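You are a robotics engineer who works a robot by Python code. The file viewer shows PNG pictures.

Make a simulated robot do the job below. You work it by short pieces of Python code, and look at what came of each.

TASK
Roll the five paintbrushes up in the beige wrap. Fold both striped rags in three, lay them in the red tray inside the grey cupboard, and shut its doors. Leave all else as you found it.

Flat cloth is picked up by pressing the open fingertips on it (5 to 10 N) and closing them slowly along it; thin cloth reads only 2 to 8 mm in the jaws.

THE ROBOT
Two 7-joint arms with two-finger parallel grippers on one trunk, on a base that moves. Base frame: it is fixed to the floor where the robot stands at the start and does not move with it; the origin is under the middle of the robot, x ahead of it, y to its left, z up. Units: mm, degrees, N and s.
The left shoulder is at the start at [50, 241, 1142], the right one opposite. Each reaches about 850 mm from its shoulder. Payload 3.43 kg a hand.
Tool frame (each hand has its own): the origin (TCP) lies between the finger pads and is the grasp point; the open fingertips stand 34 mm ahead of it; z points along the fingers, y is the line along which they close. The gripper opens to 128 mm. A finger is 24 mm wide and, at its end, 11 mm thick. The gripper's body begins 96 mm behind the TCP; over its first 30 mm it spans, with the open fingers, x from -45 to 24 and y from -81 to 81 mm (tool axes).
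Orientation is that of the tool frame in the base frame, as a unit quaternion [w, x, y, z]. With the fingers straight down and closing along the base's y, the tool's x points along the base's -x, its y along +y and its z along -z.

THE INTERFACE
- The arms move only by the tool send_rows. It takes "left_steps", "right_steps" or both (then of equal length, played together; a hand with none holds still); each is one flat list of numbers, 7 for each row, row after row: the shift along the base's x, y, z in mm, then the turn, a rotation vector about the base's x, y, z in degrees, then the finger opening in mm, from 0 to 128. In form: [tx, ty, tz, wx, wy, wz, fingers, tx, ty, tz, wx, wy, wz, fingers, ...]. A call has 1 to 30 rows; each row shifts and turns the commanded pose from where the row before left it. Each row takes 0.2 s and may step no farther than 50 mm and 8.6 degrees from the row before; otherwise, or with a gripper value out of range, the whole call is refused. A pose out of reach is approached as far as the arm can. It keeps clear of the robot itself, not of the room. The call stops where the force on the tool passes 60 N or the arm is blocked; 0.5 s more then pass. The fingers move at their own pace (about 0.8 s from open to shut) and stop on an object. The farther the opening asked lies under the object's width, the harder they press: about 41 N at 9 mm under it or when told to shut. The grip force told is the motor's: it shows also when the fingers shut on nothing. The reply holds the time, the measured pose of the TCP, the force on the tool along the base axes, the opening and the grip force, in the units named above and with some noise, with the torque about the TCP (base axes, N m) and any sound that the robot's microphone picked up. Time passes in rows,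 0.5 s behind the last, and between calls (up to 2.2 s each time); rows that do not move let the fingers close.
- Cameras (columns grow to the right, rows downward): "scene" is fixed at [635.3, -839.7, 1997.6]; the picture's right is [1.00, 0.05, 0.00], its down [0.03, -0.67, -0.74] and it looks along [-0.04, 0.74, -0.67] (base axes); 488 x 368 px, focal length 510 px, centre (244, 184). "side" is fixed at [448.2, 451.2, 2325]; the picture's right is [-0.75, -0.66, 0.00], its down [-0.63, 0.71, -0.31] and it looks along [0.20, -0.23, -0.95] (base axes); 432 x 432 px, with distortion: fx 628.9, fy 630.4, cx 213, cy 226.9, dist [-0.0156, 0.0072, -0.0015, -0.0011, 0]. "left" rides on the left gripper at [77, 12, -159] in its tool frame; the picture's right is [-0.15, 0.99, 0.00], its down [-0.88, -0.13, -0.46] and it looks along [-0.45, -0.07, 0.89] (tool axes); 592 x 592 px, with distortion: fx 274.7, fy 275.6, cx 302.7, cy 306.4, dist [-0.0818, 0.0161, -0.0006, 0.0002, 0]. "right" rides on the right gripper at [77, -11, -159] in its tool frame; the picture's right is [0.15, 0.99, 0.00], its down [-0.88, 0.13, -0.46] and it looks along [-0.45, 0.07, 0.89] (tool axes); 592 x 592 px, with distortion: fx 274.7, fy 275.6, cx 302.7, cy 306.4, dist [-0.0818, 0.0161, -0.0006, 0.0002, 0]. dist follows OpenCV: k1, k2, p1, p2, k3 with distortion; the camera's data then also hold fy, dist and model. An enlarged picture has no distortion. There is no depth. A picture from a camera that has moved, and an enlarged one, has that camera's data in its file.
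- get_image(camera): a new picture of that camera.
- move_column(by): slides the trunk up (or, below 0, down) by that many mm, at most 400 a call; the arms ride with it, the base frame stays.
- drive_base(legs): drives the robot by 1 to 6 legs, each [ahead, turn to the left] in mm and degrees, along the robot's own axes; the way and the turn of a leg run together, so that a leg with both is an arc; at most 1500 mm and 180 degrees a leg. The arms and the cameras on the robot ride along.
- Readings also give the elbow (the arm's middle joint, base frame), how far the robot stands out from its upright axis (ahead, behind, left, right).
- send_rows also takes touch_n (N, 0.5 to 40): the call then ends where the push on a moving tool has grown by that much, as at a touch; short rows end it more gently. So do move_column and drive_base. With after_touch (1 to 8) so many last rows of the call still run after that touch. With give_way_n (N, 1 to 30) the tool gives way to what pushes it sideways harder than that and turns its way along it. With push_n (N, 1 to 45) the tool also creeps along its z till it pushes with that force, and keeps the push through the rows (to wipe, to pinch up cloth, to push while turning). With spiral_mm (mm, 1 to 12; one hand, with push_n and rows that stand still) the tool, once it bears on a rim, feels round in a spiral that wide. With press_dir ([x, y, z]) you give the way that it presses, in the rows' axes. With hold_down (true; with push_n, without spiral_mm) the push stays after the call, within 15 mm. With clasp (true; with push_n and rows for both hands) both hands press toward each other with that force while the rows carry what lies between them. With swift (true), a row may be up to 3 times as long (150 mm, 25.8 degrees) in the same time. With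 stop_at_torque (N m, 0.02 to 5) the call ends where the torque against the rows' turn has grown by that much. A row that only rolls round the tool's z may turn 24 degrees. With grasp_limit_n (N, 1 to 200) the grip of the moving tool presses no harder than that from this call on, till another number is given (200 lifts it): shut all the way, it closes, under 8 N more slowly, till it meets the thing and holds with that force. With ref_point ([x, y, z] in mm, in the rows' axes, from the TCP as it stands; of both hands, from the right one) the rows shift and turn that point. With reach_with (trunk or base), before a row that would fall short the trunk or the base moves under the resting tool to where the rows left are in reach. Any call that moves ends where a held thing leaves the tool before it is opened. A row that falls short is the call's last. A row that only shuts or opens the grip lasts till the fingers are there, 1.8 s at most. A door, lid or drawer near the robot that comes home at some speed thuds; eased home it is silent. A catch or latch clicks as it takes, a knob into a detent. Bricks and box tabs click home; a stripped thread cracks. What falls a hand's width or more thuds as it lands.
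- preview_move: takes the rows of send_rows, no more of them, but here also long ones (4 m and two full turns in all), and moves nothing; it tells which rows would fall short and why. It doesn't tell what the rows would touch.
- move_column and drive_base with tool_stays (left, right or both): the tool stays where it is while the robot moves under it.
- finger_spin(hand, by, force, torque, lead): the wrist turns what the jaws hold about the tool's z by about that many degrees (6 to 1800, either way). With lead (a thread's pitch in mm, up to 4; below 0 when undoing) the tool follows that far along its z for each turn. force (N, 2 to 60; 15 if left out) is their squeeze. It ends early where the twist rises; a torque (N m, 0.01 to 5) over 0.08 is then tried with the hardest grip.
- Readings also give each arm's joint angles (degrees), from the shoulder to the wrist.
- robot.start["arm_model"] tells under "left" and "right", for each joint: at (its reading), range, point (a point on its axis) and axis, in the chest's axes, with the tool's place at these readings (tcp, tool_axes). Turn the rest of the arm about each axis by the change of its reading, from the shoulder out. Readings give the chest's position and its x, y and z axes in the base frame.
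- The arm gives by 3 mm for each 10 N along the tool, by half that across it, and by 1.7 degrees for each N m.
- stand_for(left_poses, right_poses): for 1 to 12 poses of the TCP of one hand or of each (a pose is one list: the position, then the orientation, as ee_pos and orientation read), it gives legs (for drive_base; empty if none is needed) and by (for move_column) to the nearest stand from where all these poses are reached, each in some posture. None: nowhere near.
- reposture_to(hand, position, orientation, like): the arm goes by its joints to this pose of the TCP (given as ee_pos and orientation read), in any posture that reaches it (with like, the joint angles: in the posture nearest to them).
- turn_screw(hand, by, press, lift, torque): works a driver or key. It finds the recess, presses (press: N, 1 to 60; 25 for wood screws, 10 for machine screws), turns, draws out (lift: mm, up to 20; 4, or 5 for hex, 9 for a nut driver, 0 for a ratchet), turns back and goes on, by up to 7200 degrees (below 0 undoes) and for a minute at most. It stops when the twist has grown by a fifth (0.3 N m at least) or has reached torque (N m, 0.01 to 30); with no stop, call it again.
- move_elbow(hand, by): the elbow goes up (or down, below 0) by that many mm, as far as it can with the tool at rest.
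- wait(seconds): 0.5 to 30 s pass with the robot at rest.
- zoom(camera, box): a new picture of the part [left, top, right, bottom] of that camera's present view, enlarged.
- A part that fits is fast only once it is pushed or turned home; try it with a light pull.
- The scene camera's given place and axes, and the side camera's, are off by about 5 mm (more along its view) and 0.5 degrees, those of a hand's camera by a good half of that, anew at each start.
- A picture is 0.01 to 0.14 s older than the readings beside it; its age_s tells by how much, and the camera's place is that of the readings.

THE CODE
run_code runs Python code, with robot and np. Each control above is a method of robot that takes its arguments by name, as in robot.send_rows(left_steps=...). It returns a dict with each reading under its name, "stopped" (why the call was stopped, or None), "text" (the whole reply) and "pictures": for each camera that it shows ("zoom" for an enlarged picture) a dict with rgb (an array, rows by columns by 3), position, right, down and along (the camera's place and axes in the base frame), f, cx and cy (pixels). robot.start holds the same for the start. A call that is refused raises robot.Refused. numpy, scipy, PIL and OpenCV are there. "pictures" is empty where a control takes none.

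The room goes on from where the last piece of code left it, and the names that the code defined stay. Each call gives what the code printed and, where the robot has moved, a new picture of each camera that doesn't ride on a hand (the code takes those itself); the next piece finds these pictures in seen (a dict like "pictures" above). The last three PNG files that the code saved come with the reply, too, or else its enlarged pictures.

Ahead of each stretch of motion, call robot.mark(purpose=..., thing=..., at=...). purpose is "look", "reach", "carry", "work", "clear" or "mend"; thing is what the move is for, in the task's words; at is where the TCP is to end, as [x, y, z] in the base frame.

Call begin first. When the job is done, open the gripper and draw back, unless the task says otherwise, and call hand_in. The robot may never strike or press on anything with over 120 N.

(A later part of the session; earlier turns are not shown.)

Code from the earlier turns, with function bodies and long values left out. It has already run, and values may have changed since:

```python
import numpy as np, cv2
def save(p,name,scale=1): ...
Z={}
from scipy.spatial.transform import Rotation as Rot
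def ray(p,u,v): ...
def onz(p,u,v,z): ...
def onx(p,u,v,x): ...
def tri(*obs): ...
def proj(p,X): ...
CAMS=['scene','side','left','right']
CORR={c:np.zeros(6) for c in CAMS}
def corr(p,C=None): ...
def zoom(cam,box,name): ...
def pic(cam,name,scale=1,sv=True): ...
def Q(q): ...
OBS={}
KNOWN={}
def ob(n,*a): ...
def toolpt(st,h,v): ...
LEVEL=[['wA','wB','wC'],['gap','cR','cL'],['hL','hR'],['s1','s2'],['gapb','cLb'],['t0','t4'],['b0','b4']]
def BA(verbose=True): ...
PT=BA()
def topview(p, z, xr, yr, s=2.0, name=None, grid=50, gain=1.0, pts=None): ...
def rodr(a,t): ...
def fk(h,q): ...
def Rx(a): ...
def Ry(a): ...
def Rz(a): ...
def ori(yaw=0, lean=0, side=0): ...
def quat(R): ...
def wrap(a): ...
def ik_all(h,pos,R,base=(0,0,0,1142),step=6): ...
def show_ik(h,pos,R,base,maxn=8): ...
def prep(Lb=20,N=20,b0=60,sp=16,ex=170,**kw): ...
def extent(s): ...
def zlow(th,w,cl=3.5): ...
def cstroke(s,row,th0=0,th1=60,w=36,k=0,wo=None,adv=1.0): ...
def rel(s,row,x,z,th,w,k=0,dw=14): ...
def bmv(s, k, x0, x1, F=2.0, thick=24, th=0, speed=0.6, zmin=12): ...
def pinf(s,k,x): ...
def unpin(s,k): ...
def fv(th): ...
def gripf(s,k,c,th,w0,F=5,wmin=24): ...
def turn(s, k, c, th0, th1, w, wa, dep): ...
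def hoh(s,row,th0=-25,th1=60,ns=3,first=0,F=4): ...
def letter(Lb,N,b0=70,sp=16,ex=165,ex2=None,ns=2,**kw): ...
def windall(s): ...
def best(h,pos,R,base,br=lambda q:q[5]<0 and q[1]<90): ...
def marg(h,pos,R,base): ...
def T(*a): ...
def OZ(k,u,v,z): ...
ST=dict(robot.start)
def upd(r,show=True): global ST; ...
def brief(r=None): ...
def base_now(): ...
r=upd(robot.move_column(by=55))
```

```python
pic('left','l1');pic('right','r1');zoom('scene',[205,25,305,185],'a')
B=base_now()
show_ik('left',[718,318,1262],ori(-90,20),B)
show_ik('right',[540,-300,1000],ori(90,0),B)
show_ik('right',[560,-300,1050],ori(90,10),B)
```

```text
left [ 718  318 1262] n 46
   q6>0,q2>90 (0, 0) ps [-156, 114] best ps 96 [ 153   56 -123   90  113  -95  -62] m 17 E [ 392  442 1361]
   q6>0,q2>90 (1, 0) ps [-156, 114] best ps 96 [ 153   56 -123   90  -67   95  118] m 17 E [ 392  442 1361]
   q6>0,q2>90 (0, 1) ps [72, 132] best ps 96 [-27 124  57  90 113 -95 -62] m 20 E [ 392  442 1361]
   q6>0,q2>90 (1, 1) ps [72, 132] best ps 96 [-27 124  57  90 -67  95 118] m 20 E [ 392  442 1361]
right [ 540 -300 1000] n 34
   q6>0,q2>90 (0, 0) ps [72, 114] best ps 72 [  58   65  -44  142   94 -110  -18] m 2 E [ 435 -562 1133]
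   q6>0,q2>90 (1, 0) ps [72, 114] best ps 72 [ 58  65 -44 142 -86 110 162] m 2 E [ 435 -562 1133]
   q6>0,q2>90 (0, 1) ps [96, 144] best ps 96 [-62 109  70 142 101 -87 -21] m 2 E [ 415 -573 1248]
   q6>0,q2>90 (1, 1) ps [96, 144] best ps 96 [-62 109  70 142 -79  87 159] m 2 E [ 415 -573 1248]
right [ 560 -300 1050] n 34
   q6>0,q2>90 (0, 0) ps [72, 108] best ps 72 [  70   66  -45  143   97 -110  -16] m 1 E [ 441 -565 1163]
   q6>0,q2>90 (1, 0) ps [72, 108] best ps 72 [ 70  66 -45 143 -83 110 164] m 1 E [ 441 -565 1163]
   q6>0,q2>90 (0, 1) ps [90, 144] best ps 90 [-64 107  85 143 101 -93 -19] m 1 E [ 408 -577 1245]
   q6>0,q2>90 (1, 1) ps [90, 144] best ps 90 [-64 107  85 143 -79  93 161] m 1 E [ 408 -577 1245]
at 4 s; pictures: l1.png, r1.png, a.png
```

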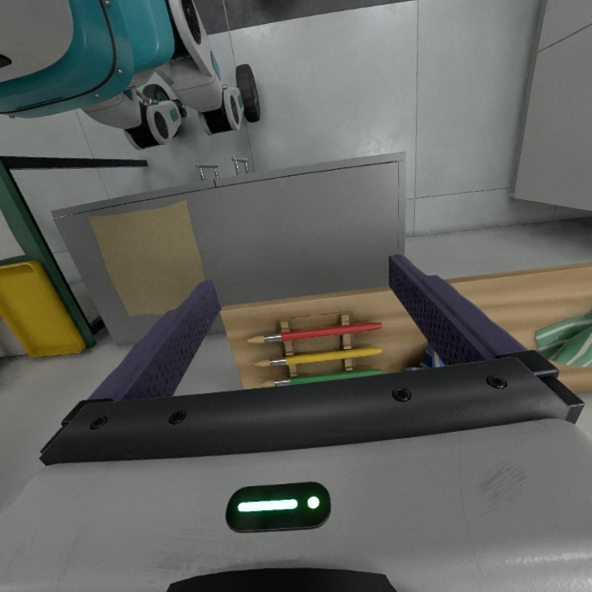

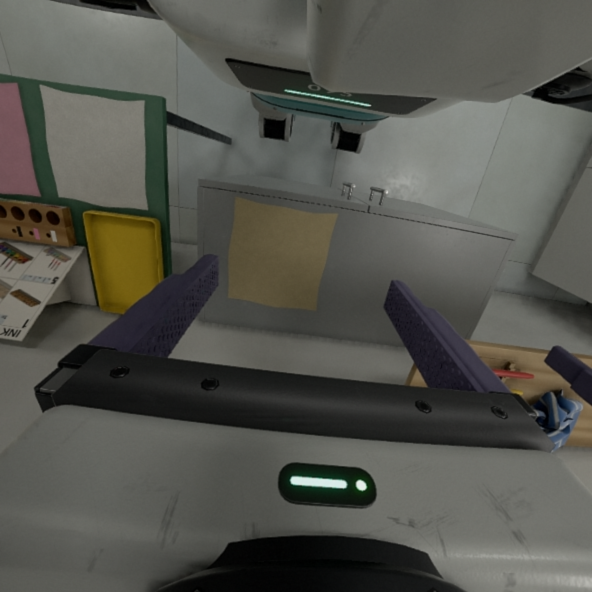

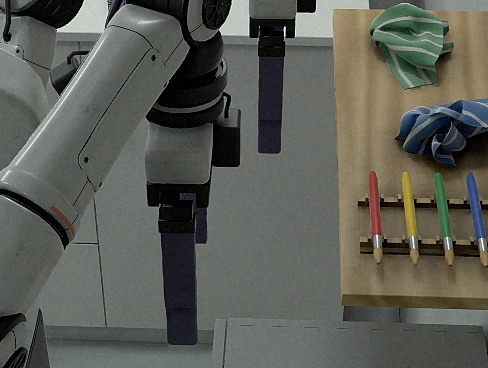

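```python
Z['s7']=Z['a']
zoom('left',[210,255,400,445],'z20');zoom('right',[190,165,390,365],'z21')
for n,h,v,u in [('g1','right',[12,-75,34],(168,344)),('g2','right',[-12,-75,34],(197,344)),('g5','left',[12,-75,34],(258,152)),('g6','left',[-12,-75,34],(280,152))]:
    print(n,proj(corr(Z['s7']),toolpt(ST,h,v)),u)
    ob(n,('s7',*u)); KNOWN[n]=(toolpt(ST,h,v),2.5)
print(proj(corr(Z['z20']),[PT['t0'],PT['b0'],PT['t1'],PT['b1'],PT['s1']]))
print(proj(corr(Z['z21']),[PT['wA'],PT['wB'],PT['wC'],PT['cR']]))
```

```text
g1 [[169.  344.9]] (168, 344)
g2 [[198.2 345.7]] (197, 344)
g5 [[259.9 152.9]] (258, 152)
g6 [[282.1 153.4]] (280, 152)
[[119.2 259.8]
 [527.  214.9]
 [139.6 330. ]
 [527.7 290.5]
 [ 35.5 170.2]]
[[436.4 153.2]
 [373.9 431.7]
 [140.8 102.6]
 [ 30.4  45.9]]
at 4 s; pictures: z20.png, z21.png
```

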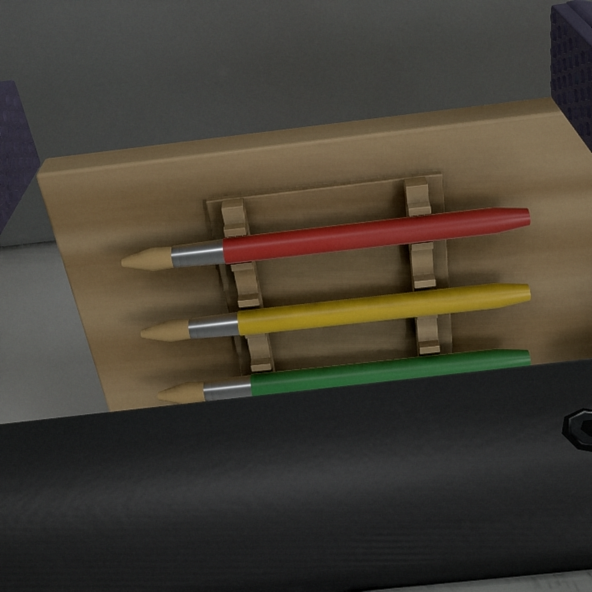

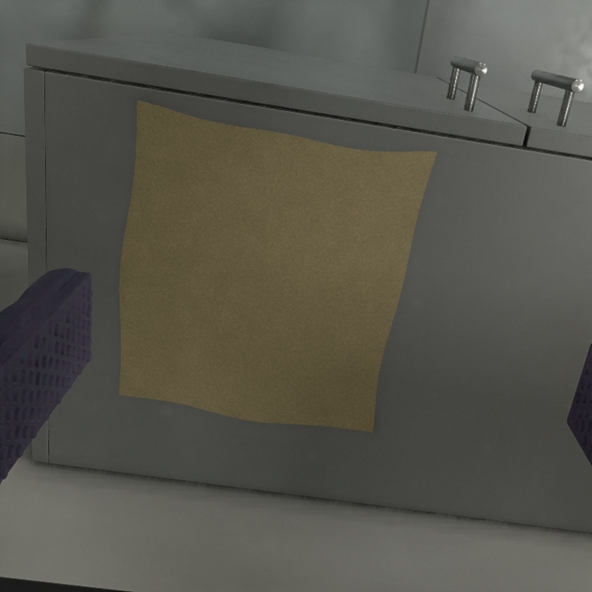

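```python
def add(n,*a): OBS.setdefault(n,[]).extend([(Z[k],u,v) for k,u,v in a])
add('t0',('z20',122,263));add('b0',('z20',530,216));add('t1',('z20',141,333));add('b1',('z20',530,292));add('s1',('z20',38,174))
add('wA',('z21',437,152));add('wB',('z21',374,432));add('wC',('z21',137,100));add('cR',('z21',26,44));add('hL',('z21',579,86));add('hR',('z21',482,68))
ob('wD',('z21',119,394),('z3',169,52));LEVEL[0].append('wD')
PT=BA(False)
print({c:np.round(CORR[c],2).tolist() for c in CAMS})
for n in ['wA','wB','wC','wD','hL','hR','gap','s1','s2']+['t%d'%i for i in range(5)]+['b%d'%i for i in range(5)]:print(n,PT[n])
for p,l in(([640,-340,950],0),([620,-340,900],0),([660,-350,1000],10)):
    show_ik('right',p,ori(90,l),B)
```

```text
{'scene': [-1.32, 1.64, -4.43, -0.33, -0.7, -0.0], 'side': [-1.42, 0.39, -1.35, 0.34, 0.19, -0.08], 'left': [-0.69, -1.86, 3.58, -0.19, 0.03, -0.09], 'right': [-4.17, -2.4, 0.28, 0.27, -0.14, 0.16]}
wA [570.1  44.  803.1]
wB [862.8  37.2 803.4]
wC [ 567.6 -226.2  803. ]
wD [ 858.4 -234.5  803.1]
hL [497.9 169.5 754.6]
hR [497.6  76.5 754.6]
gap [536.9 122.9 797.7]
s1 [ 705.9  194.  1158.9]
s2 [ 954.6  195.3 1158.9]
t0 [ 747.   227.9 1178.5]
t1 [ 788.4  228.  1178.4]
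t2 [ 828.4  228.3 1177.8]
t3 [ 868.7  227.9 1178.1]
t4 [ 908.3  228.7 1178.4]
b0 [ 746.   414.3 1180.3]
b1 [ 787.5  414.3 1180.6]
b2 [ 828.3  414.8 1180. ]
b3 [ 868.4  415.  1179.5]
b4 [ 907.4  413.6 1180.4]
right [ 640 -340  950] n 32
   q6>0,q2>90 (0, 0) ps [66, 114] best ps 90 [ 87  68 -89 120  88 -89 -37] m 24 E [ 442 -566 1191]
   q6>0,q2>90 (1, 0) ps [66, 114] best ps 90 [ 87  68 -89 120 -92  89 143] m 24 E [ 442 -566 1191]
   q6>0,q2>90 (0, 1) ps [108, 144] best ps 120 [-45 125  32 120 104 -63 -40] m 21 E [ 451 -533 1318]
   q6>0,q2>90 (1, 1) ps [108, 144] best ps 120 [-45 125  32 120 -76  63 140] m 21 E [ 451 -533 1318]
right [ 620 -340  900] n 32
   q6>0,q2>90 (0, 0) ps [60, 114] best ps 84 [ 60  69 -68 123  78 -90 -37] m 21 E [ 424 -568 1138]
   q6>0,q2>90 (1, 0) ps [60, 114] best ps 84 [  60   69  -68  123 -102   90  143] m 21 E [ 424 -568 1138]
   q6>0,q2>90 (0, 1) ps [114, 144] best ps 126 [-48 128  25 123  97 -53 -35] m 18 E [ 465 -526 1314]
   q6>0,q2>90 (1, 1) ps [114, 144] best ps 126 [-48 128  25 123 -83  53 145] m 18 E [ 465 -526 1314]
right [ 660 -350 1000] n 36
   q6>0,q2>90 (0, 0) ps [60, 108] best ps 84 [ 84  72 -75 124  85 -92 -38] m 20 E [ 424 -574 1189]
   q6>0,q2>90 (1, 0) ps [60, 108] best ps 84 [ 84  72 -75 124 -95  92 142] m 20 E [ 424 -574 1189]
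   q6>0,q2>90 (0, 1) ps [96, 144] best ps 108 [-41 115  41 124  96 -71 -38] m 20 E [ 414 -561 1295]
   q6>0,q2>90 (1, 1) ps [96, 144] best ps 108 [-41 115  41 124 -84  71 142] m 20 E [ 414 -561 1295]
at 4 s; pictures: none, as the robot has not moved
```

```python
robot.mark(purpose='reach',thing='beige wrap',at=[630,-340,930])
try:
    r=upd(robot.reposture_to(hand='right',position=[630,-340,930],orientation=quat(ori(90,0)),like=[70,68,-72,121,83,-90,-37]))
except robot.Refused as e: print('refused',e)
```

```text
left [618.7, 324.0, 1342.3] F [-2.6, 0.3, 0.0] w 127.8 g 0.1 q [-11, 141, 35, 73, 138, -115, 16] E [359.0, 380.0, 1438.0]
right [630.3, -340.0, 929.4] F [3.1, 0.9, 0.6] w 127.8 g 0.0 q [68, 68, -70, 122, 82, -93, -37] E [434.0, -567.0, 1151.0]
base [252.6, -46.9, 0.5] chest [251.1, -48.3, 1197.4] t 9.4
at 9 s; pictures: scene, side
```

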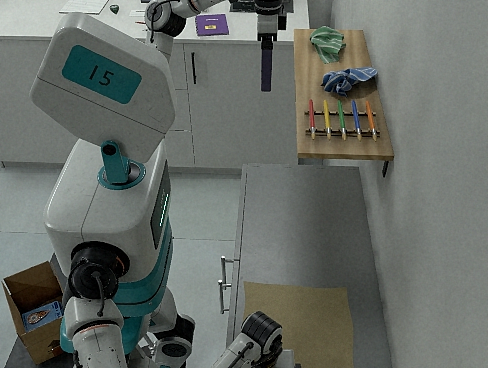

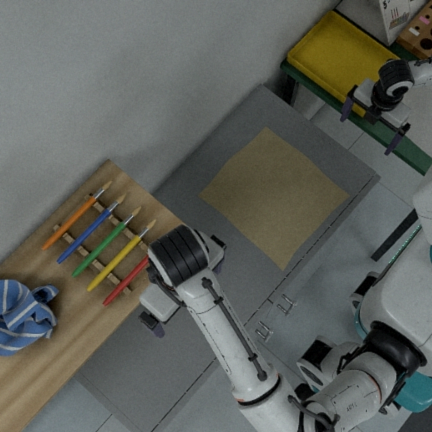

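```python
def fkw(h,q,B=None):
    B=B or base_now();p,R,pts,_=fk(h,q);M=Rz(B[2]);o=np.array([B[0],B[1],B[3]])
    return M@p+o,M@R,pts@M.T+o
def jpath(h,q1,n=7):
    q0=np.array(ST[h+'_joint angles'])
    for t in np.linspace(0,1,n):
        p,R,pts=fkw(h,q0+(np.array(q1)-q0)*t);print(np.round(p),'z',np.round(R[:,2],2).tolist(),'E',np.round(pts[3]),'W',np.round(pts[5]))
B=base_now()
tgt=np.array([746.5,317,1180])-ori(-90,20)[:,2]*(28+90)
print(tgt);b=best('left',tgt,ori(-90,20),B);print(b['q'],b['m']);jpath('left',b['q'])
```

```text
[ 706.1  317.  1290.9]
[ 150.8   55.6 -114.2   87.3  111.7 -101.4  -61.4] 13.637495797650743
[ 620.  326. 1342.] z [-0.0, -0.0, -1.0] E [ 360.  382. 1438.] W [ 621.  326. 1578.]
[ 551.  454. 1327.] z [0.19, -0.15, -0.97] E [ 264.  441. 1383.] W [ 506.  489. 1556.]
[ 531.  507. 1250.] z [0.3, -0.35, -0.89] E [ 234.  482. 1294.] W [ 461.  589. 1459.]
[ 581.  482. 1185.] z [0.29, -0.51, -0.81] E [ 273.  503. 1223.] W [ 512.  602. 1376.]
[ 652.  410. 1178.] z [0.22, -0.53, -0.82] E [ 347.  501. 1212.] W [ 599.  535. 1372.]
[ 697.  340. 1220.] z [0.22, -0.35, -0.91] E [ 402.  480. 1268.] W [ 645.  423. 1435.]
[ 706.  317. 1291.] z [0.34, -0.0, -0.94] E [ 398.  441. 1359.] W [ 625.  317. 1513.]
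at 9 s; pictures: none, as the robot has not moved
```

```python
from scipy.spatial.transform import Slerp
from scipy.interpolate import PchipInterpolator
GW={'left':128.,'right':128.}
def pose(h): return np.array(ST[h+'_ee_pos'],float),Q(ST[h+'_orientation']).as_matrix()
def plan(ways,vmax=38,wmax=7.5,ease=True,start=None,n=None,smooth=True):
    # ways: {hand:[(pos,R or None,width or None),...]}, same count per hand; returns {hand:[(pos,R,w)...]} incl. start
    K={}
    for h,W in ways.items():
        p,R=pose(h) if not start else start[h][:2];w=GW[h];L=[(p,R,w)]
        for a in W:
            p=p if a[0] is None else np.array(a[0],float);R=R if len(a)<2 or a[1] is None else a[1];w=w if len(a)<3 or a[2] is None else a[2];L.append((p,R,w))
        K[h]=L
    m=len(next(iter(K.values())));d=np.zeros(m-1)
    vm=np.broadcast_to(vmax,m-1)
    for L in K.values():
        for i in range(m-1):
            d[i]=max(d[i],np.linalg.norm(L[i+1][0]-L[i][0])/vm[i],np.degrees(Rot.from_matrix(L[i+1][1]@L[i][1].T).magnitude())/wmax,0.3)
    s=np.r_[0,np.cumsum(d)];N=n or int(np.ceil(s[-1]+(1 if ease else 0)))
    while True:
        u=np.arange(N+1)/N
        if ease and N>=3:
            v=np.ones(N);v[0]=v[-1]=0.5;u=np.r_[0,np.cumsum(v)]/v.sum()
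        ss=np.clip(u*s[-1],0,s[-1]);out={};ok=True
        for h,L in K.items():
            P=np.array([a[0] for a in L]);P=PchipInterpolator(s,P)(ss) if smooth and m>2 else np.stack([np.interp(ss,s,P[:,k]) for k in range(3)],1)
            Rr=Slerp(s,Rot.from_matrix([a[1] for a in L]))(ss);w=np.interp(ss,s,[a[2] for a in L])
            out[h]=list(zip(P,Rr.as_matrix(),w))
            if np.linalg.norm(np.diff(P,axis=0),axis=1).max()>49 or np.degrees((Rr[1:]*Rr[:-1].inv()).magnitude()).max()>8.5:ok=False
        if ok:return out
        N+=1
def torows(L):
    return [list(b[0]-a[0])+list(np.degrees(Rot.from_matrix(b[1]@a[1].T).as_rotvec()))+[float(np.clip(b[2],0,128))] for a,b in zip(L[:-1],L[1:])]
def flat(rows):return [float(x) for r in rows for x in r]
def prev(ways,**kw):
    P=plan(ways,**kw);n=len(next(iter(P.values())))-1;k=int(np.ceil(n/30));idx=sorted(set(list(range(0,n+1,k))+[n]))
    t=robot.preview_move(**{h+'_steps':flat(torows([L[i] for i in idx])) for h,L in P.items()})['text'];print('preview',n,'rows:',t);return t
def send(R,show=True,**kw):
    n=len(next(iter(R.values())));k=int(np.ceil(n/30));per=int(np.ceil(n/k))
    for i in range(0,n,per):
        r=robot.send_rows(**{h+'_steps':flat(x[i:i+per]) for h,x in R.items()},**kw);upd(r,False)
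        for h,x in R.items():GW[h]=x[i:i+per][-1][6]
        if r['stopped']:break
    if show:brief(r)
    return r
def go(ways,vmax=38,wmax=7.5,ease=True,hold=0,show=True,smooth=True,n=None,**kw):
    P=plan(ways,vmax,wmax,ease,smooth=smooth,n=n);R={h:torows(L) for h,L in P.items()}
    for h in R:R[h]+=[[0]*6+[R[h][-1][6]]]*hold
    return send(R,show,**kw)
def grip(ws,n=1,show=True,**kw): return send({h:[[0]*6+[w]]*n for h,w in ws.items()},show,**kw)
BR=[np.array([x,317,z]) for x,z in((746.5,1179.8),(788,1179.8),(828.3,1179.5),(868.5,1179.5),(907.8,1179.5))]
Rp=ori(-90,20);zp=Rp[:,2];Rv=ori(-90,0)
g=BR[0]-zp*27.5
prev({'left':[(g-zp*70,Rp,24),(g,)]})
prev({'left':[(g-zp*70,Rp,24),(g,),(g+[0,0,40],),([690,150,1230],),([650,0,1050],Rv),([643,-95,880],),([643,-95,836],)]})
```

```text
preview 16 rows: every row is in reach
preview 34 rows: left hand would fall short: row 12, 13, 14, 15, 16, 17 (row 12: joint 2 at its end (1 is at the shoulder); short by 4.0 mm and 0.0 degrees; another posture of the arm reaches the last pose; with reach_with the robot looks for a place from which the rows are in reach)
at 9 s; pictures: scene, side
```

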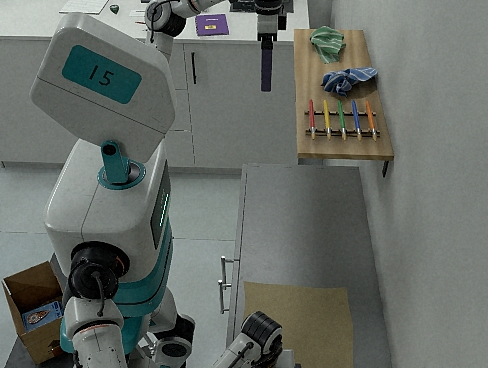

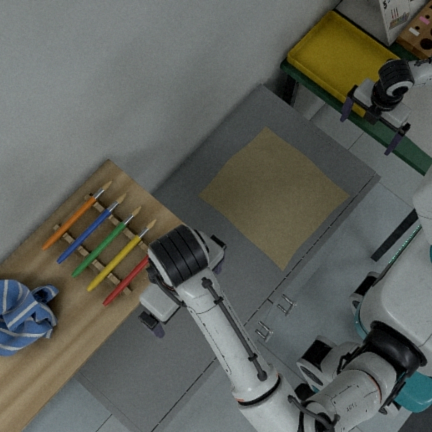

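```python
robot.mark(purpose='reach',thing='red paintbrush',at=list(g))
r=go({'left':[(g-zp*85,Rp,24),(g-zp*40,)]},vmax=[38,20])
p=pic('left','l2');zoom('left',[220,200,420,400],'z22')
print(proj(corr(Z['z22']),[PT['t0'],PT['b0'],PT['t1'],PT['b1'],BR[0]]))
print(proj(corr(Z['z22']),[toolpt(ST,'left',[x,y,34]) for x in(12,-12) for y in(-12,12)]))
```

```text
left [723.4, 317.1, 1243.3] F [-3.1, 0.4, 0.5] w 25.2 g 0.1 q [-23, 126, 48, 92, 115, -89, -63] E [385.0, 437.0, 1370.0]
right [630.7, -339.7, 929.6] F [1.4, 0.5, 0.0] w 127.8 g 0.1 q [68, 67, -70, 122, 82, -93, -37] E [434.0, -567.0, 1151.0]
base [252.6, -46.9, 0.5] chest [251.2, -48.3, 1197.4] t 13.0
[[ 284.3  443.9]
 [ 190.2 -183.1]
 [ 390.   407.6]
 [ 347.3 -203.2]
 [ 248.2  201.8]]
[[193.5 206.2]
 [288.6 192.9]
 [209.2 291.7]
 [299.5 279.8]]
at 13 s; pictures: scene, side, l2.png, z22.png
```

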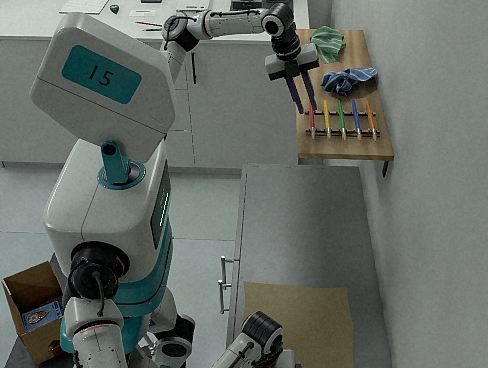

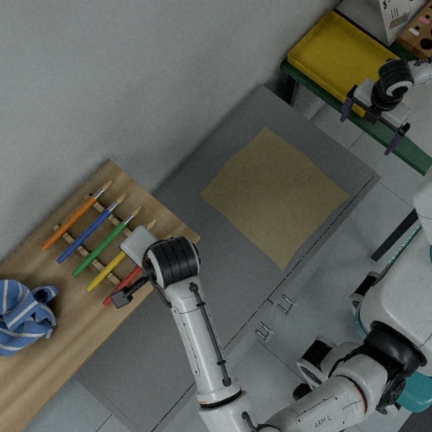

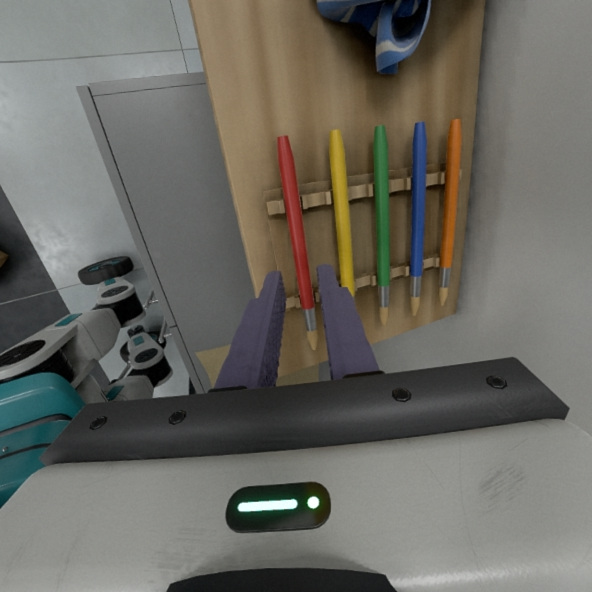

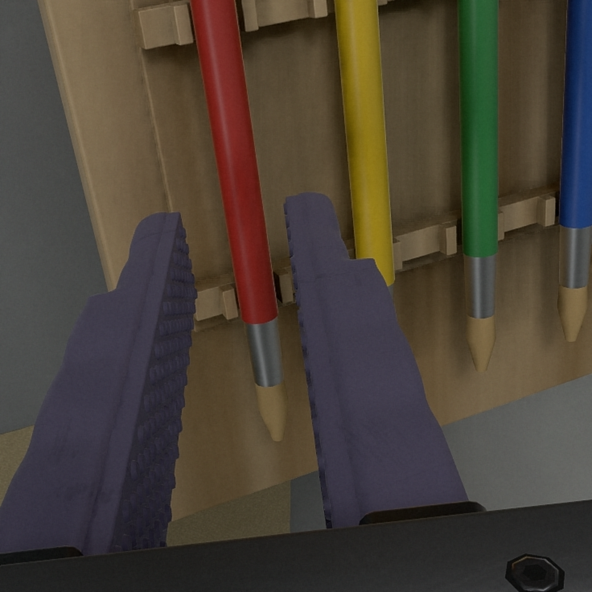

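```python
add('t0',('z22',277,440));add('t2',('z22',482,370));add('t3',('z22',572,341))
add('b0',('l2',283,137));add('b1',('l2',336,130));add('b2',('l2',380,126));add('b3',('l2',420,122));add('b4',('l2',457,119));add('t4',('l2',443,305))
for n,v,u in(('h1',[12,-13,34],(180,212)),('h2',[12,13,34],(285,198))):
    ob(n,('z22',*u));KNOWN[n]=(toolpt(ST,'left',v),0.7)
PT=BA(False);print({c:np.round(CORR[c],2).tolist() for c in CAMS})
for i in range(5):print(PT['t%d'%i],PT['b%d'%i])
print(PT['wA'],PT['wC'])
g=BR[0]-zp*27.5
r=go({'left':[(g,Rp,24)]},vmax=14,show=False)
r=grip({'left':5})
robot.mark(purpose='carry',thing='red paintbrush',at=[643,-95,836])
r=go({'left':[(g+[0,0,22],),(g+[-25,-30,45],)]},vmax=[12,25])
pic('left','l3');
```

```text
{'scene': [-1.67, 1.54, -4.39, -0.33, -0.67, -0.03], 'side': [-2.04, 1.76, -2.26, 0.36, 0.16, -0.1], 'left': [0.87, -2.7, 3.75, -0.23, 0.04, -0.08], 'right': [-3.43, -2.76, 1.08, 0.24, -0.11, 0.15]}
[ 747.2  229.5 1177.5] [ 746.5  416.  1179.3]
[ 788.8  229.5 1177.4] [ 788.1  416.2 1179.6]
[ 829.1  229.9 1177. ] [ 828.5  416.3 1179. ]
[ 869.4  229.5 1177.3] [ 868.8  416.7 1178.3]
[ 909.2  230.4 1177.5] [ 908.1  416.  1179.4]
[570.5  45.2 801.8] [ 568.  -225.2  801.7]
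left [737.1, 316.9, 1205.7] F [-2.6, 1.5, 1.2] w 10.9 g 26.8 q [-26, 124, 47, 95, 113, -83, -62] E [391.0, 443.0, 1358.0]
right [630.7, -339.7, 929.6] F [1.6, -0.3, -0.5] w 127.8 g 0.0 q [68, 67, -70, 122, 82, -93, -37] E [434.0, -567.0, 1151.0]
base [252.6, -46.9, 0.5] chest [251.2, -48.3, 1197.4] t 15.0
left [711.4, 287.3, 1250.4] F [-1.5, -0.3, -0.1] w 10.9 g 27.0 q [-21, 127, 49, 96, 117, -88, -58] E [382.0, 431.0, 1379.0]
right [630.7, -339.7, 929.6] F [1.6, -0.2, -0.4] w 127.8 g 0.1 q [68, 67, -70, 122, 82, -93, -37] E [434.0, -567.0, 1151.0]
base [252.6, -46.9, 0.5] chest [251.2, -48.3, 1197.4] t 16.4
at 16 s; pictures: scene, side, l3.png
```

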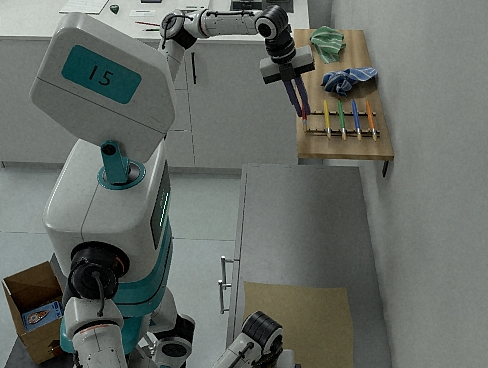

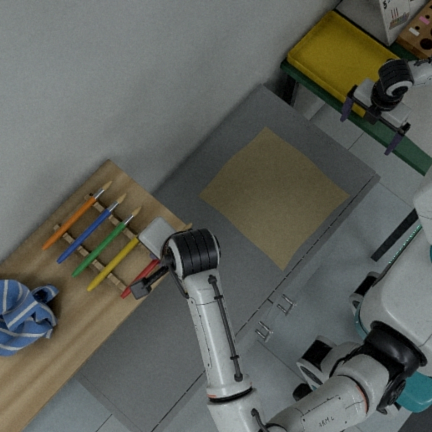

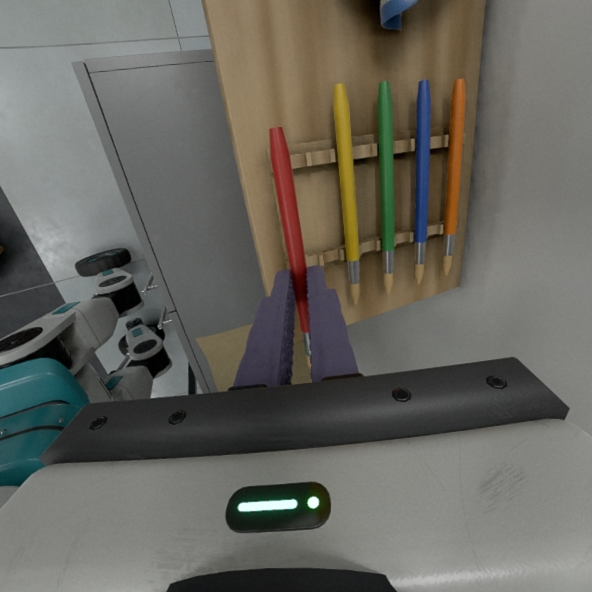

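```python
B=base_now()
for p,R in(([680,180,1220],Rp),([670,100,1150],Rp),([660,50,1080],ori(-90,12)),([650,-20,1000],ori(-90,5)),([643,-95,920],Rv),([643,-95,836],Rv)):
    s=[x for x in ik_all('left',p,R,B,step=12) if x['q'][5]<0]
    print(p)
    for x in s:print('    ',x['ps'],np.round(x['q']).astype(int),int(x['m']))
```

```text
[680, 180, 1220]
     84 [ 119   50  -77  109  103 -106  -29] 8
     84 [ -61  130  103  109  103 -106  -29] 5
     96 [134  51 -96 109 109 -97 -32] 18
     96 [-46 129  84 109 109 -97 -32] 17
     108 [ 149   48 -114  109  115  -88  -35] 21
     108 [-31 132  66 109 115 -88 -35] 15
     120 [ 160   43 -130  109  123  -79  -40] 9
     120 [-20 137  50 109 123 -79 -40] 9
     132 [ 169   36 -142  109  131  -71  -46] 1
     132 [-11 144  38 109 131 -71 -46] 3
[670, 100, 1150]
     84 [ 104   39  -71  118   93 -106  -12] 9
     96 [117  41 -85 118  99 -95 -13] 19
     96 [-63 139  95 118  99 -95 -13] 3
     108 [ 131   41 -101  118  105  -85  -16] 26
     108 [-49 139  79 118 105 -85 -16] 7
     120 [ 143   38 -115  118  112  -75  -19] 26
     120 [-37 142  65 118 112 -75 -19] 4
     132 [ 154   32 -128  118  119  -66  -24] 16
     144 [ 162   25 -138  118  128  -57  -30] 8
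[660, 50, 1080]
     72 [  86   27  -63  115   84 -114   -7] 1
     84 [  96   31  -75  115   91 -103   -6] 11
     96 [108  32 -87 115  97 -93  -7] 21
     108 [ 119   31 -100  115  103  -83   -9] 28
     120 [ 130   29 -112  115  110  -73  -12] 28
     132 [ 140   24 -123  115  118  -64  -16] 23
     144 [ 149   18 -133  115  127  -55  -23] 13
     156 [ 156   10 -142  115  139  -47  -32] 5
[650, -20, 1000]
     72 [  79   16  -71  107   79 -108   -4] 7
     84 [ 89  18 -82 107  86 -98  -2] 17
     96 [ 99  19 -92 107  93 -88  -2] 26
     108 [ 108   18 -103  107  100  -78   -4] 36
     120 [ 118   15 -113  107  108  -69   -6] 34
     132 [ 127   10 -122  107  116  -60  -10] 25
     144 [ 134    5 -130  107  127  -51  -16] 16
     156 [ 141   -2 -138  107  140  -44  -25] 9
     168 [ 147   -9 -144  107  156  -39  -38] 2
[643, -95, 920]
     60 [  65    2  -71   93   65 -108   -8] 7
     72 [ 73   4 -80  93  74 -99  -5] 15
     84 [ 82   5 -89  93  82 -91  -3] 24
     96 [ 91   4 -98  93  90 -82  -2] 27
     108 [  99    2 -107   93   99  -73   -3] 25
     120 [ 107   -1 -116   93  107  -65   -5] 22
     132 [ 114   -5 -124   93  117  -57   -9] 18
     144 [ 121  -10 -131   93  129  -49  -15] 12
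     156 [ 127  -16 -138   93  144  -43  -24] 6
     168 [ 133  -23 -145   93  161  -39  -36] 0
[643, -95, 836]
     36 [  43   -3  -59   88   37 -111  -23] 3
     48 [  50    1  -68   88   48 -105  -17] 9
     60 [ 58   3 -77  88  58 -99 -12] 16
     72 [ 66   4 -86  88  66 -91  -8] 23
     84 [ 75   4 -95  88  75 -83  -5] 27
     96 [  83    3 -105   88   83  -75   -3] 25
     108 [  90    0 -114   88   91  -66   -3] 22
     120 [  98   -4 -122   88  100  -58   -4] 19
     132 [ 104   -9 -130   88  110  -50   -6] 14
     144 [ 110  -14 -138   88  123  -42  -12] 8
     156 [ 116  -21 -145   88  138  -36  -20] 2
at 16 s; pictures: none, as the robot has not moved
```

```python
def jpath2(h,q0,q1,n=9):
    q0=np.array(q0,float)
    for t in np.linspace(0,1,n):
        p,R,pts=fkw(h,q0+(np.array(q1)-q0)*t);print(np.round(p),'z',np.round(R[:,2],2).tolist(),'E',np.round(pts[3]),'W',np.round(pts[5]))
jpath2('left',ST['left_joint angles'],[91,4,-98,93,90,-82,-2])
print()
jpath2('left',[-35,131,68,112,113,-88,-30],[99,19,-92,107,93,-88,-2])
```

```text
[ 713.  289. 1250.] z [0.35, -0.01, -0.94] E [ 383.  433. 1379.] W [ 631.  290. 1472.]
[ 690.  397. 1207.] z [0.36, -0.08, -0.93] E [ 331.  479. 1319.] W [ 605.  417. 1426.]
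[ 677.  434. 1123.] z [0.34, -0.25, -0.91] E [ 313.  502. 1239.] W [ 597.  492. 1337.]
[ 689.  391. 1034.] z [0.27, -0.44, -0.86] E [ 334.  501. 1158.] W [ 625.  495. 1236.]
[714. 284. 975.] z [0.14, -0.59, -0.79] E [ 390.  474. 1097.] W [ 680.  424. 1161.]
[723. 146. 953.] z [-0.03, -0.64, -0.77] E [ 465.  426. 1071.] W [ 730.  297. 1135.]
[702.  18. 951.] z [-0.17, -0.54, -0.83] E [ 539.  359. 1086.] W [ 742.  145. 1146.]
[663. -67. 943.] z [-0.18, -0.31, -0.94] E [ 592.  282. 1134.] W [ 705.    5. 1164.]
[642. -97. 923.] z [0.01, -0.0, -1.0] E [ 611.  199. 1200.] W [ 639.  -97. 1159.]

[ 676.  178. 1200.] z [0.33, 0.02, -0.94] E [ 429.  418. 1371.] W [ 599.  174. 1423.]
[ 674.  293. 1200.] z [0.36, 0.02, -0.93] E [ 359.  465. 1339.] W [ 589.  289. 1421.]
[ 659.  359. 1161.] z [0.36, -0.09, -0.93] E [ 318.  495. 1276.] W [ 575.  381. 1381.]
[ 660.  358. 1102.] z [0.33, -0.28, -0.9] E [ 318.  505. 1200.] W [ 583.  423. 1315.]
[ 679.  294. 1054.] z [0.25, -0.46, -0.85] E [ 359.  493. 1136.] W [ 620.  402. 1255.]
[ 694.  189. 1032.] z [0.12, -0.56, -0.82] E [ 429.  462. 1105.] W [ 666.  321. 1226.]
[ 687.   81. 1029.] z [-0.01, -0.51, -0.86] E [ 507.  412. 1116.] W [ 689.  203. 1231.]
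[ 663.    4. 1021.] z [-0.04, -0.32, -0.95] E [ 568.  350. 1167.] W [ 673.   79. 1244.]
[ 652.  -20. 1003.] z [0.09, -0.0, -1.0] E [ 596.  279. 1244.] W [ 630.  -19. 1238.]
at 16 s; pictures: none, as the robot has not moved
```

```python
def boxd(P,lo,hi):
    P=np.atleast_2d(P);return np.linalg.norm(np.maximum(np.maximum(np.array(lo)-P,P-np.array(hi)),0),axis=1)
SHELF=([705,194,1136],[960,880,1160])
def spheres(p,R,E,W,w=30):
    S=[(E+(W-E)*t,48) for t in np.linspace(0,1,7)]+[(W,55)]+[(W+R[:,2]*d,50) for d in(45,80)]
    S+=[(p+R@[-10,y,z],36) for y in(-50,0,50) for z in(-125,)]+[(p+R@[70,y,-165],32) for y in(-15,15)]
    S+=[(p+R@[0,sg*(w/2+8),z],12) for sg in(-1,1) for z in(-80,-50,-20,24)]
    return np.array([s[0] for s in S]),np.array([s[1] for s in S])
def clear(p,R,E,W,box=SHELF,w=30):
    C,r=spheres(p,R,E,W,w);return (boxd(C,*box)-r).min()
def jclear(h,q0,q1,box=SHELF):
    m=1e9;P=[]
    for t in np.linspace(0,1,15):
        p,R,pts=fkw(h,np.array(q0)+(np.array(q1)-np.array(q0))*t);m=min(m,clear(p,R,pts[3],pts[5],box));P.append(p)
    P=np.array(P);return m,np.linalg.norm(np.diff(P,axis=0),axis=1).sum(),P[:,2].min()
for P1,l1,P2,l2 in(([620,300,1180],20,[620,200,1040],15),([600,330,1150],15,[610,200,1030],12),([610,320,1170],20,[630,100,1000],12),([620,280,1200],20,[620,60,1060],15)):
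    for ps1 in(96,108):
      for ps2 in(84,96):
        a=[x for x in ik_all('left',P1,ori(-90,l1),B,12) if x['q'][5]<0 and x['q'][1]>90 and x['ps']==ps1]
        b=[x for x in ik_all('left',P2,ori(-90,l2),B,12) if x['q'][5]<0 and x['q'][1]<90 and x['ps']==ps2]
        if a and b:print(P1,P2,np.round(a[0]['q']).astype(int),np.round(b[0]['q']).astype(int),np.round(jclear('left',a[0]['q'],b[0]['q'])))
```

```text
[620, 300, 1180] [620, 200, 1040] [  3 113  28 122 114 -87 -50] [ 92  66 -76 136  88 -95 -21] [  33.  230. 1040.]
[620, 300, 1180] [620, 200, 1040] [  3 113  28 122 114 -87 -50] [ 119   66 -105  136   92  -84  -22] [  32.  229. 1040.]
[620, 300, 1180] [620, 200, 1040] [ 12 122  15 122 120 -77 -55] [ 92  66 -76 136  88 -95 -21] [  33.  241. 1040.]
[620, 300, 1180] [620, 200, 1040] [ 12 122  15 122 120 -77 -55] [ 119   66 -105  136   92  -84  -22] [  32.  240. 1040.]
[600, 330, 1150] [610, 200, 1030] [ 15 111  12 123 114 -88 -56] [ 91  66 -76 136  90 -96 -21] [  34.  208. 1030.]
[600, 330, 1150] [610, 200, 1030] [ 15 111  12 123 114 -88 -56] [ 117   66 -105  136   94  -85  -22] [  33.  207. 1030.]
[600, 330, 1150] [610, 200, 1030] [ 18 122   3 123 120 -78 -61] [ 91  66 -76 136  90 -96 -21] [  35.  222. 1030.]
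[600, 330, 1150] [610, 200, 1030] [ 18 122   3 123 120 -78 -61] [ 117   66 -105  136   94  -85  -22] [  34.  220. 1030.]
[610, 320, 1170] [630, 100, 1000] [ 15 113  14 123 114 -85 -55] [ 87  43 -79 129  81 -97  -6] [   2.  322. 1000.]
[610, 320, 1170] [630, 100, 1000] [ 15 113  14 123 114 -85 -55] [101  44 -95 129  86 -86  -5] [   2.  315. 1000.]
[610, 320, 1170] [630, 100, 1000] [ 19 123   5 123 120 -75 -60] [ 87  43 -79 129  81 -97  -6] [   5.  333. 1000.]
[610, 320, 1170] [630, 100, 1000] [ 19 123   5 123 120 -75 -60] [101  44 -95 129  86 -86  -5] [   3.  323. 1000.]
[620, 280, 1200] [620, 60, 1060] [ -5 114  40 120 116 -90 -47] [  93   34  -74  128   88 -103    2] [  13.  368. 1060.]
[620, 280, 1200] [620, 60, 1060] [ -5 114  40 120 116 -90 -47] [106  35 -87 128  93 -92   2] [  23.  354. 1060.]
[620, 280, 1200] [620, 60, 1060] [  7 123  24 120 122 -81 -52] [  93   34  -74  128   88 -103    2] [  12.  363. 1060.]
[620, 280, 1200] [620, 60, 1060] [  7 123  24 120 122 -81 -52] [106  35 -87 128  93 -92   2] [  22.  349. 1060.]
at 16 s; pictures: none, as the robot has not moved
```

```python
r=go({'left':[([650,300,1235],),([592,320,1165],ori(-90,15))]},vmax=35)
P2=[590,200,1060];b=[x for x in ik_all('left',P2,ori(-90,13),B,6) if x['q'][5]<0 and x['q'][1]<90 and x['ps']==90][0]
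c=jclear('left',ST['left_joint angles'],b['q']);print(b['q'],c)
if c[0]>35:
    r=upd(robot.reposture_to(hand='left',position=P2,orientation=quat(ori(-90,13)),like=list(map(float,b['q']))))
```

```text
left [592.6, 319.9, 1165.1] F [-0.8, 1.7, 0.8] w 10.9 g 27.8 q [-8, 102, 44, 122, 111, -101, -50] E [321.0, 494.0, 1271.0]
right [630.7, -339.9, 929.6] F [2.3, -0.6, -0.5] w 127.8 g 0.0 q [68, 67, -70, 122, 82, -93, -37] E [434.0, -567.0, 1151.0]
base [252.6, -46.9, 0.5] chest [251.2, -48.4, 1196.8] t 18.1
[112.1  67.9 -90.8 138.4  98.  -92.4 -19.7] (np.float64(60.26046697526573), np.float64(188.56997174061954), np.float64(1059.4705806289664))
Traceback (most recent call last):
  File "code31", line 6, in <module>
    r=upd(robot.reposture_to(hand='left',position=P2,orientation=quat(ori(-90,13)),like=list(map(float,b['q']))))
          ~~~~~~~~~~~~~~~~~~^^^^^^^^^^^^^^^^^^^^^^^^^^^^^^^^^^^^^^^^^^^^^^^^^^^^^^^^^^^^^^^^^^^^^^^^^^^^^^^^^^^^
Refused: it found no way there; nothing moved
at 18 s; pictures: scene, side
```

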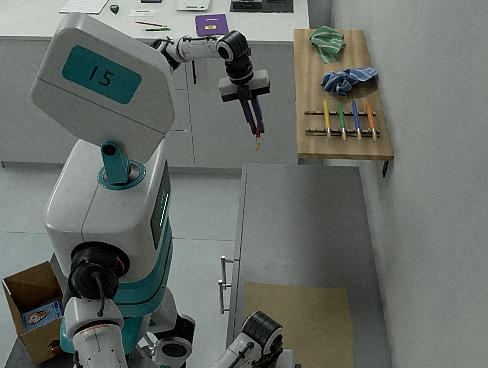

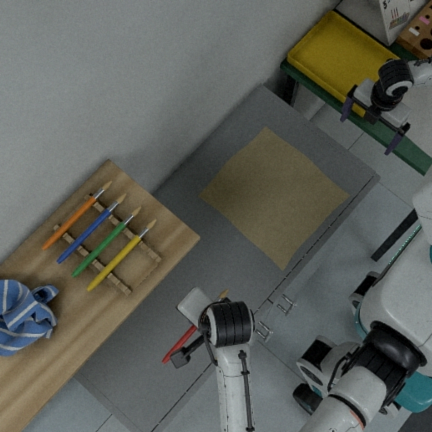

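```python
done=False
for P2,l2,ps in(([610,240,1020],10,90),([600,280,1000],8,84),([610,200,980],10,84),([600,300,1100],8,84),([600,150,940],10,84)):
    bb=[x for x in ik_all('left',P2,ori(-90,l2),B,6) if x['q'][5]<0 and x['q'][1]<90 and x['ps']==ps]
    if not bb:print('none');continue
    b=bb[0];c=jclear('left',ST['left_joint angles'],b['q']);print(P2,b['q'],np.round(c))
    if c[0]>25:
        try:
            r=upd(robot.reposture_to(hand='left',position=P2,orientation=quat(ori(-90,l2)),like=list(map(float,b['q']))));done=True;break
        except robot.Refused as e:print(e)
```

```text
[610, 240, 1020] [107.4  73.7 -96.4 133.5  92.1 -89.  -30.8] [  31.  192. 1019.]
it found no way there; nothing moved
[600, 280, 1000] [ 76.2  80.8 -67.1 132.5  88.4 -93.2 -39.5] [ 37. 191. 999.]
it found no way there; nothing moved
[610, 200, 980] [ 79.9  65.6 -75.4 135.3  81.6 -93.  -22.1] [ 28. 255. 979.]
it found no way there; nothing moved
[600, 300, 1100] [ 133.2   79.4 -107.6  125.   105.1 -100.3  -44.5] [  65.  110. 1098.]
it found no way there; nothing moved
[600, 150, 940] [ 76.3  55.6 -81.2 136.5  73.  -91.9 -11. ] [ 29. 325. 939.]
it found no way there; nothing moved
at 18 s; pictures: scene, side
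```

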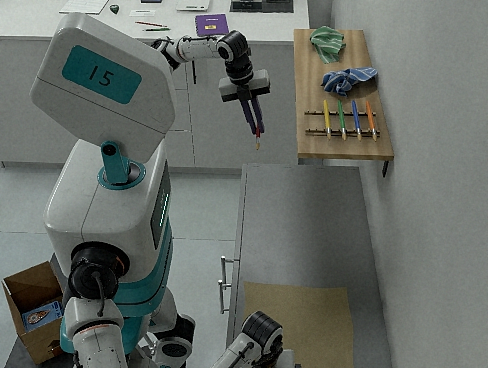

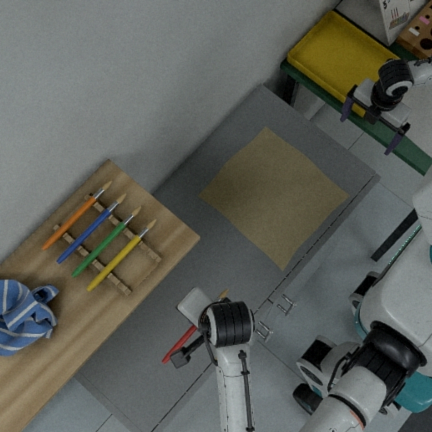

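```python
for W in ([([595,320,1060],ori(-90,18)),([610,220,960],ori(-90,15)),([643,-60,900],Rv),([643,-95,836],)],
          [([595,350,1040],ori(-90,18)),([600,300,930],ori(-90,15)),([643,-60,900],Rv),([643,-95,836],)],
          [([610,200,1030],ori(-90,15)),([643,-60,900],Rv),([643,-95,836],)]):
    prev({'left':W})
```

```text
preview 18 rows: every row is in reach
preview 20 rows: every row is in reach
preview 16 rows: left hand would fall short: row 10, 11, 12, 13, 14, 15, 16 (row 10: joint 1, 2 at its end (1 is at the shoulder); short by 25.0 mm and 1.0 degrees; another posture of the arm reaches the last pose; with reach_with the robot looks for a place from which the rows are in reach)
at 18 s; pictures: scene, side
```

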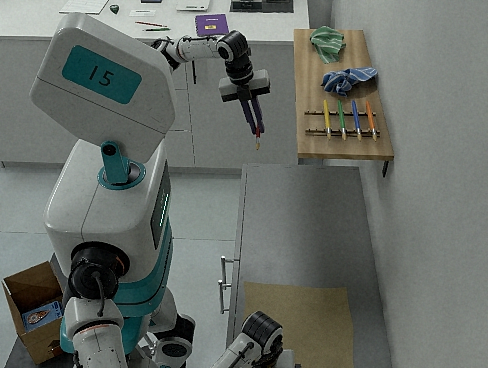

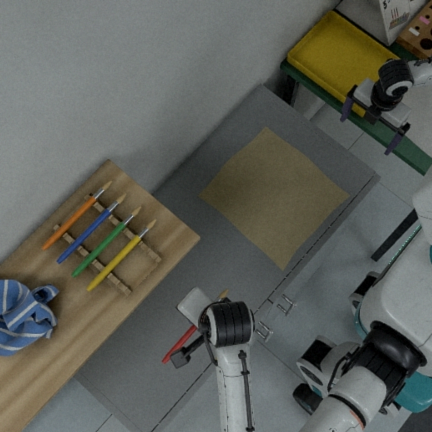

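```python
YB=-99
r=go({'left':[([595,320,1060],ori(-90,18)),([610,220,960],ori(-90,15)),([640,-60,895],Rv),([643,YB,848],)]},vmax=[38,38,38,22])
r=go({'left':[([643,YB,832],)]},vmax=2.5,ease=False,touch_n=5)
pic('left','l4');
```

```text
left [643.2, -99.3, 848.3] F [-2.4, 0.4, 0.2] w 10.9 g 27.6 q [65, 4, -83, 89, 65, -94, -8] E [582.0, 196.0, 1068.0]
right [630.5, -339.7, 930.2] F [1.1, -0.5, 0.7] w 127.8 g 0.1 q [68, 67, -70, 122, 82, -94, -37] E [434.0, -567.0, 1151.0]
base [252.6, -46.9, 0.5] chest [251.2, -48.3, 1196.5] t 23.1
STOPPED: stopped in row 7 (left hand): the force on the tool changed by as much as was asked; the commanded pose now lies on the row's line, as far along as the tool got
left [643.0, -99.5, 836.4] F [-2.4, 0.3, 1.4] w 10.9 g 27.8 q [64, 4, -83, 88, 64, -93, -8] E [580.0, 195.0, 1063.0]
right [630.3, -339.7, 930.2] F [1.2, -0.2, 0.0] w 127.8 g 0.1 q [68, 67, -70, 122, 82, -94, -37] E [434.0, -567.0, 1151.0]
base [252.6, -46.9, 0.5] chest [251.1, -48.3, 1196.5] t 25.3
at 25 s; pictures: scene, side, l4.png
```

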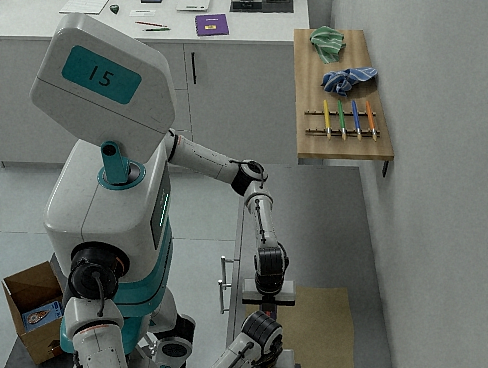

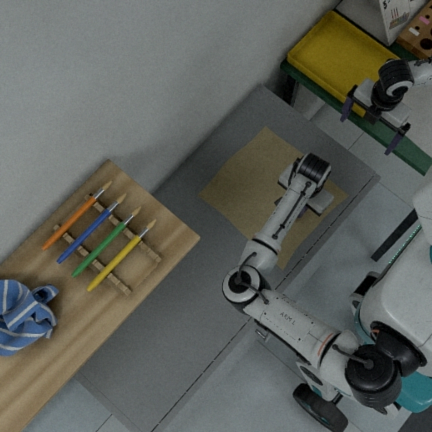

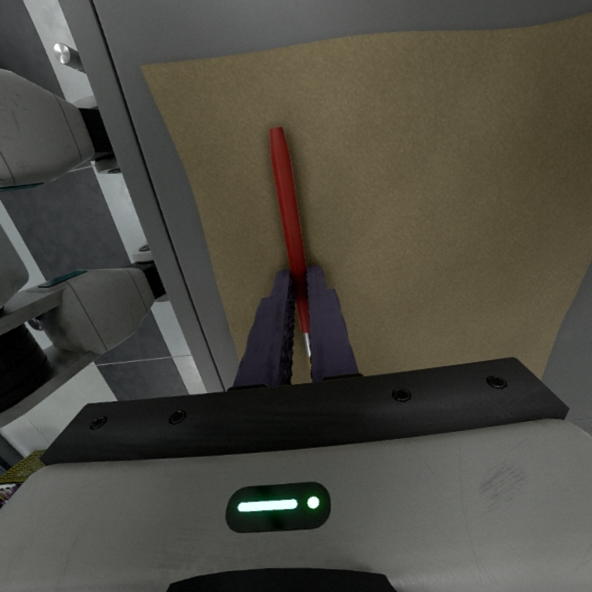

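```python
BR=[np.array([x,318,z]) for x,z in((746.7,1179),(788.2,1179),(828.6,1178.6),(868.9,1178.4),(908.3,1178.8))]
def pathclear(h,ways,box=SHELF,pss=(72,96,108),start=None):
    P=plan({h:ways},start=start)[h];B=base_now();m=1e9
    for p,R,w in P:
        s=[x for x in ik_all(h,p,R,B,12) if x['ps'] in pss]
        for x in s[:12]:
            C,r=spheres(p,R,x['E'],x['W'],w);m=min(m,(boxd(C,*box)-r).min())
    return m
def topick(i,lean=20):
    R=ori(-90,lean);z=R[:,2];g=BR[i]-z*27.5
    return [([665,-20,1050],ori(-90,12),24),([g[0]-45,150,1245],R),(g-z*42+[0,-25,6],),(g-z*25,),(g,)],g,R
robot.mark(purpose='clear',thing='red paintbrush',at=[643,YB,880])
grip({'left':19},show=False)
go({'left':[([643,YB,852],),([645,YB+5,900],)]},vmax=[12,30],show=False)
pic('left','l5')
W,g,R=topick(1);print(pathclear('left',W[:-2]));prev({'left':W});
```

```text
46.66537552746945
preview 18 rows: every row is in reach
at 27 s; pictures: scene, side, l5.png
```

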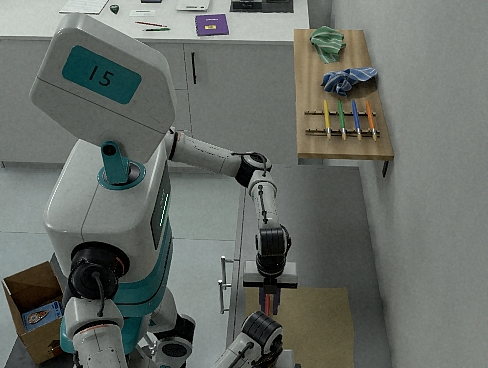

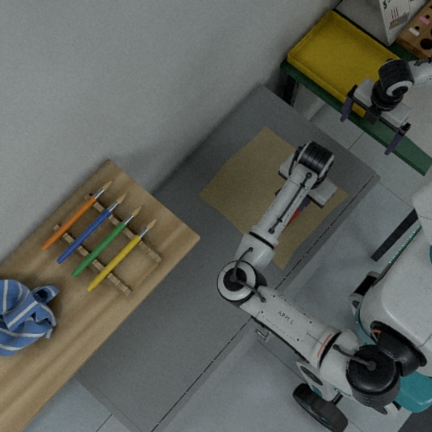

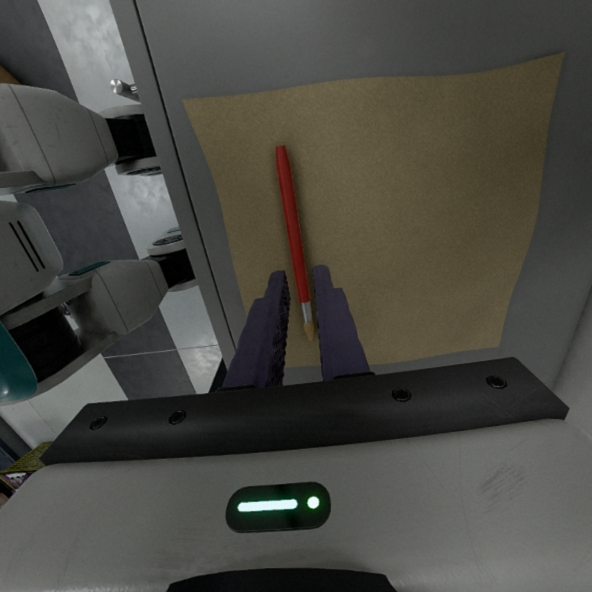

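```python
NAMES=['red','yellow','green','blue','orange']
def fetch(i,lean=20):
    W,g,R=topick(i,lean)
    robot.mark(purpose='reach',thing=NAMES[i]+' paintbrush',at=list(g))
    r=go({'left':W},vmax=[40,40,38,22,13],show=False)
    if r['stopped']:return None
    grip({'left':5},show=False);print('at',ST['left_ee_pos'],'want',g,'w',ST['left_width'],ST['left_grip_force'],ST['left_wrist_force'],ST['left_joint angles'])
    return g if ST['left_width']>8 else None
def bring(i,g,x,z,y=YB):
    robot.mark(purpose='carry',thing=NAMES[i]+' paintbrush',at=[x,y,z])
    W=[(g+[0,0,20],),(g+[-12,-35,42],),([min(g[0]-60,740),70,1225],),([x+15,-60,1020],ori(-90,8)),([x,y,z+28],Rv),([x,y,z+6],),([x,y,z],)]
    return go({'left':W},vmax=[13,25,40,40,38,16,6],show=False)
def letgo(i,w=19):
    p=np.array(ST['left_ee_pos']);print('down',p,ST['left_wrist_force'],ST['left_width'])
    robot.mark(purpose='clear',thing=NAMES[i]+' paintbrush',at=list(p+[2,5,64]))
    grip({'left':w},show=False)
    go({'left':[(p+[0,0,16],),(p+[2,5,64],)]},vmax=[12,30],show=False)
g=fetch(1)
if g is not None:
    r=bring(1,g,670,836.6)
    if not r['stopped']: letgo(1)
pic('left','l6');
```

```text
at [778.6, 317.6, 1205.0] want [ 778.8  318.  1204.8] w 10.9 24.4 [-2.3, 0.3, 1.4] [117.9, 56.2, -86.9, 85.0, 93.4, -100.0, -61.3]
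down [670.5 -98.5 836.1] [-0.8, 0.6, 0.8] 10.9
at 40 s; pictures: scene, side, l6.png
```

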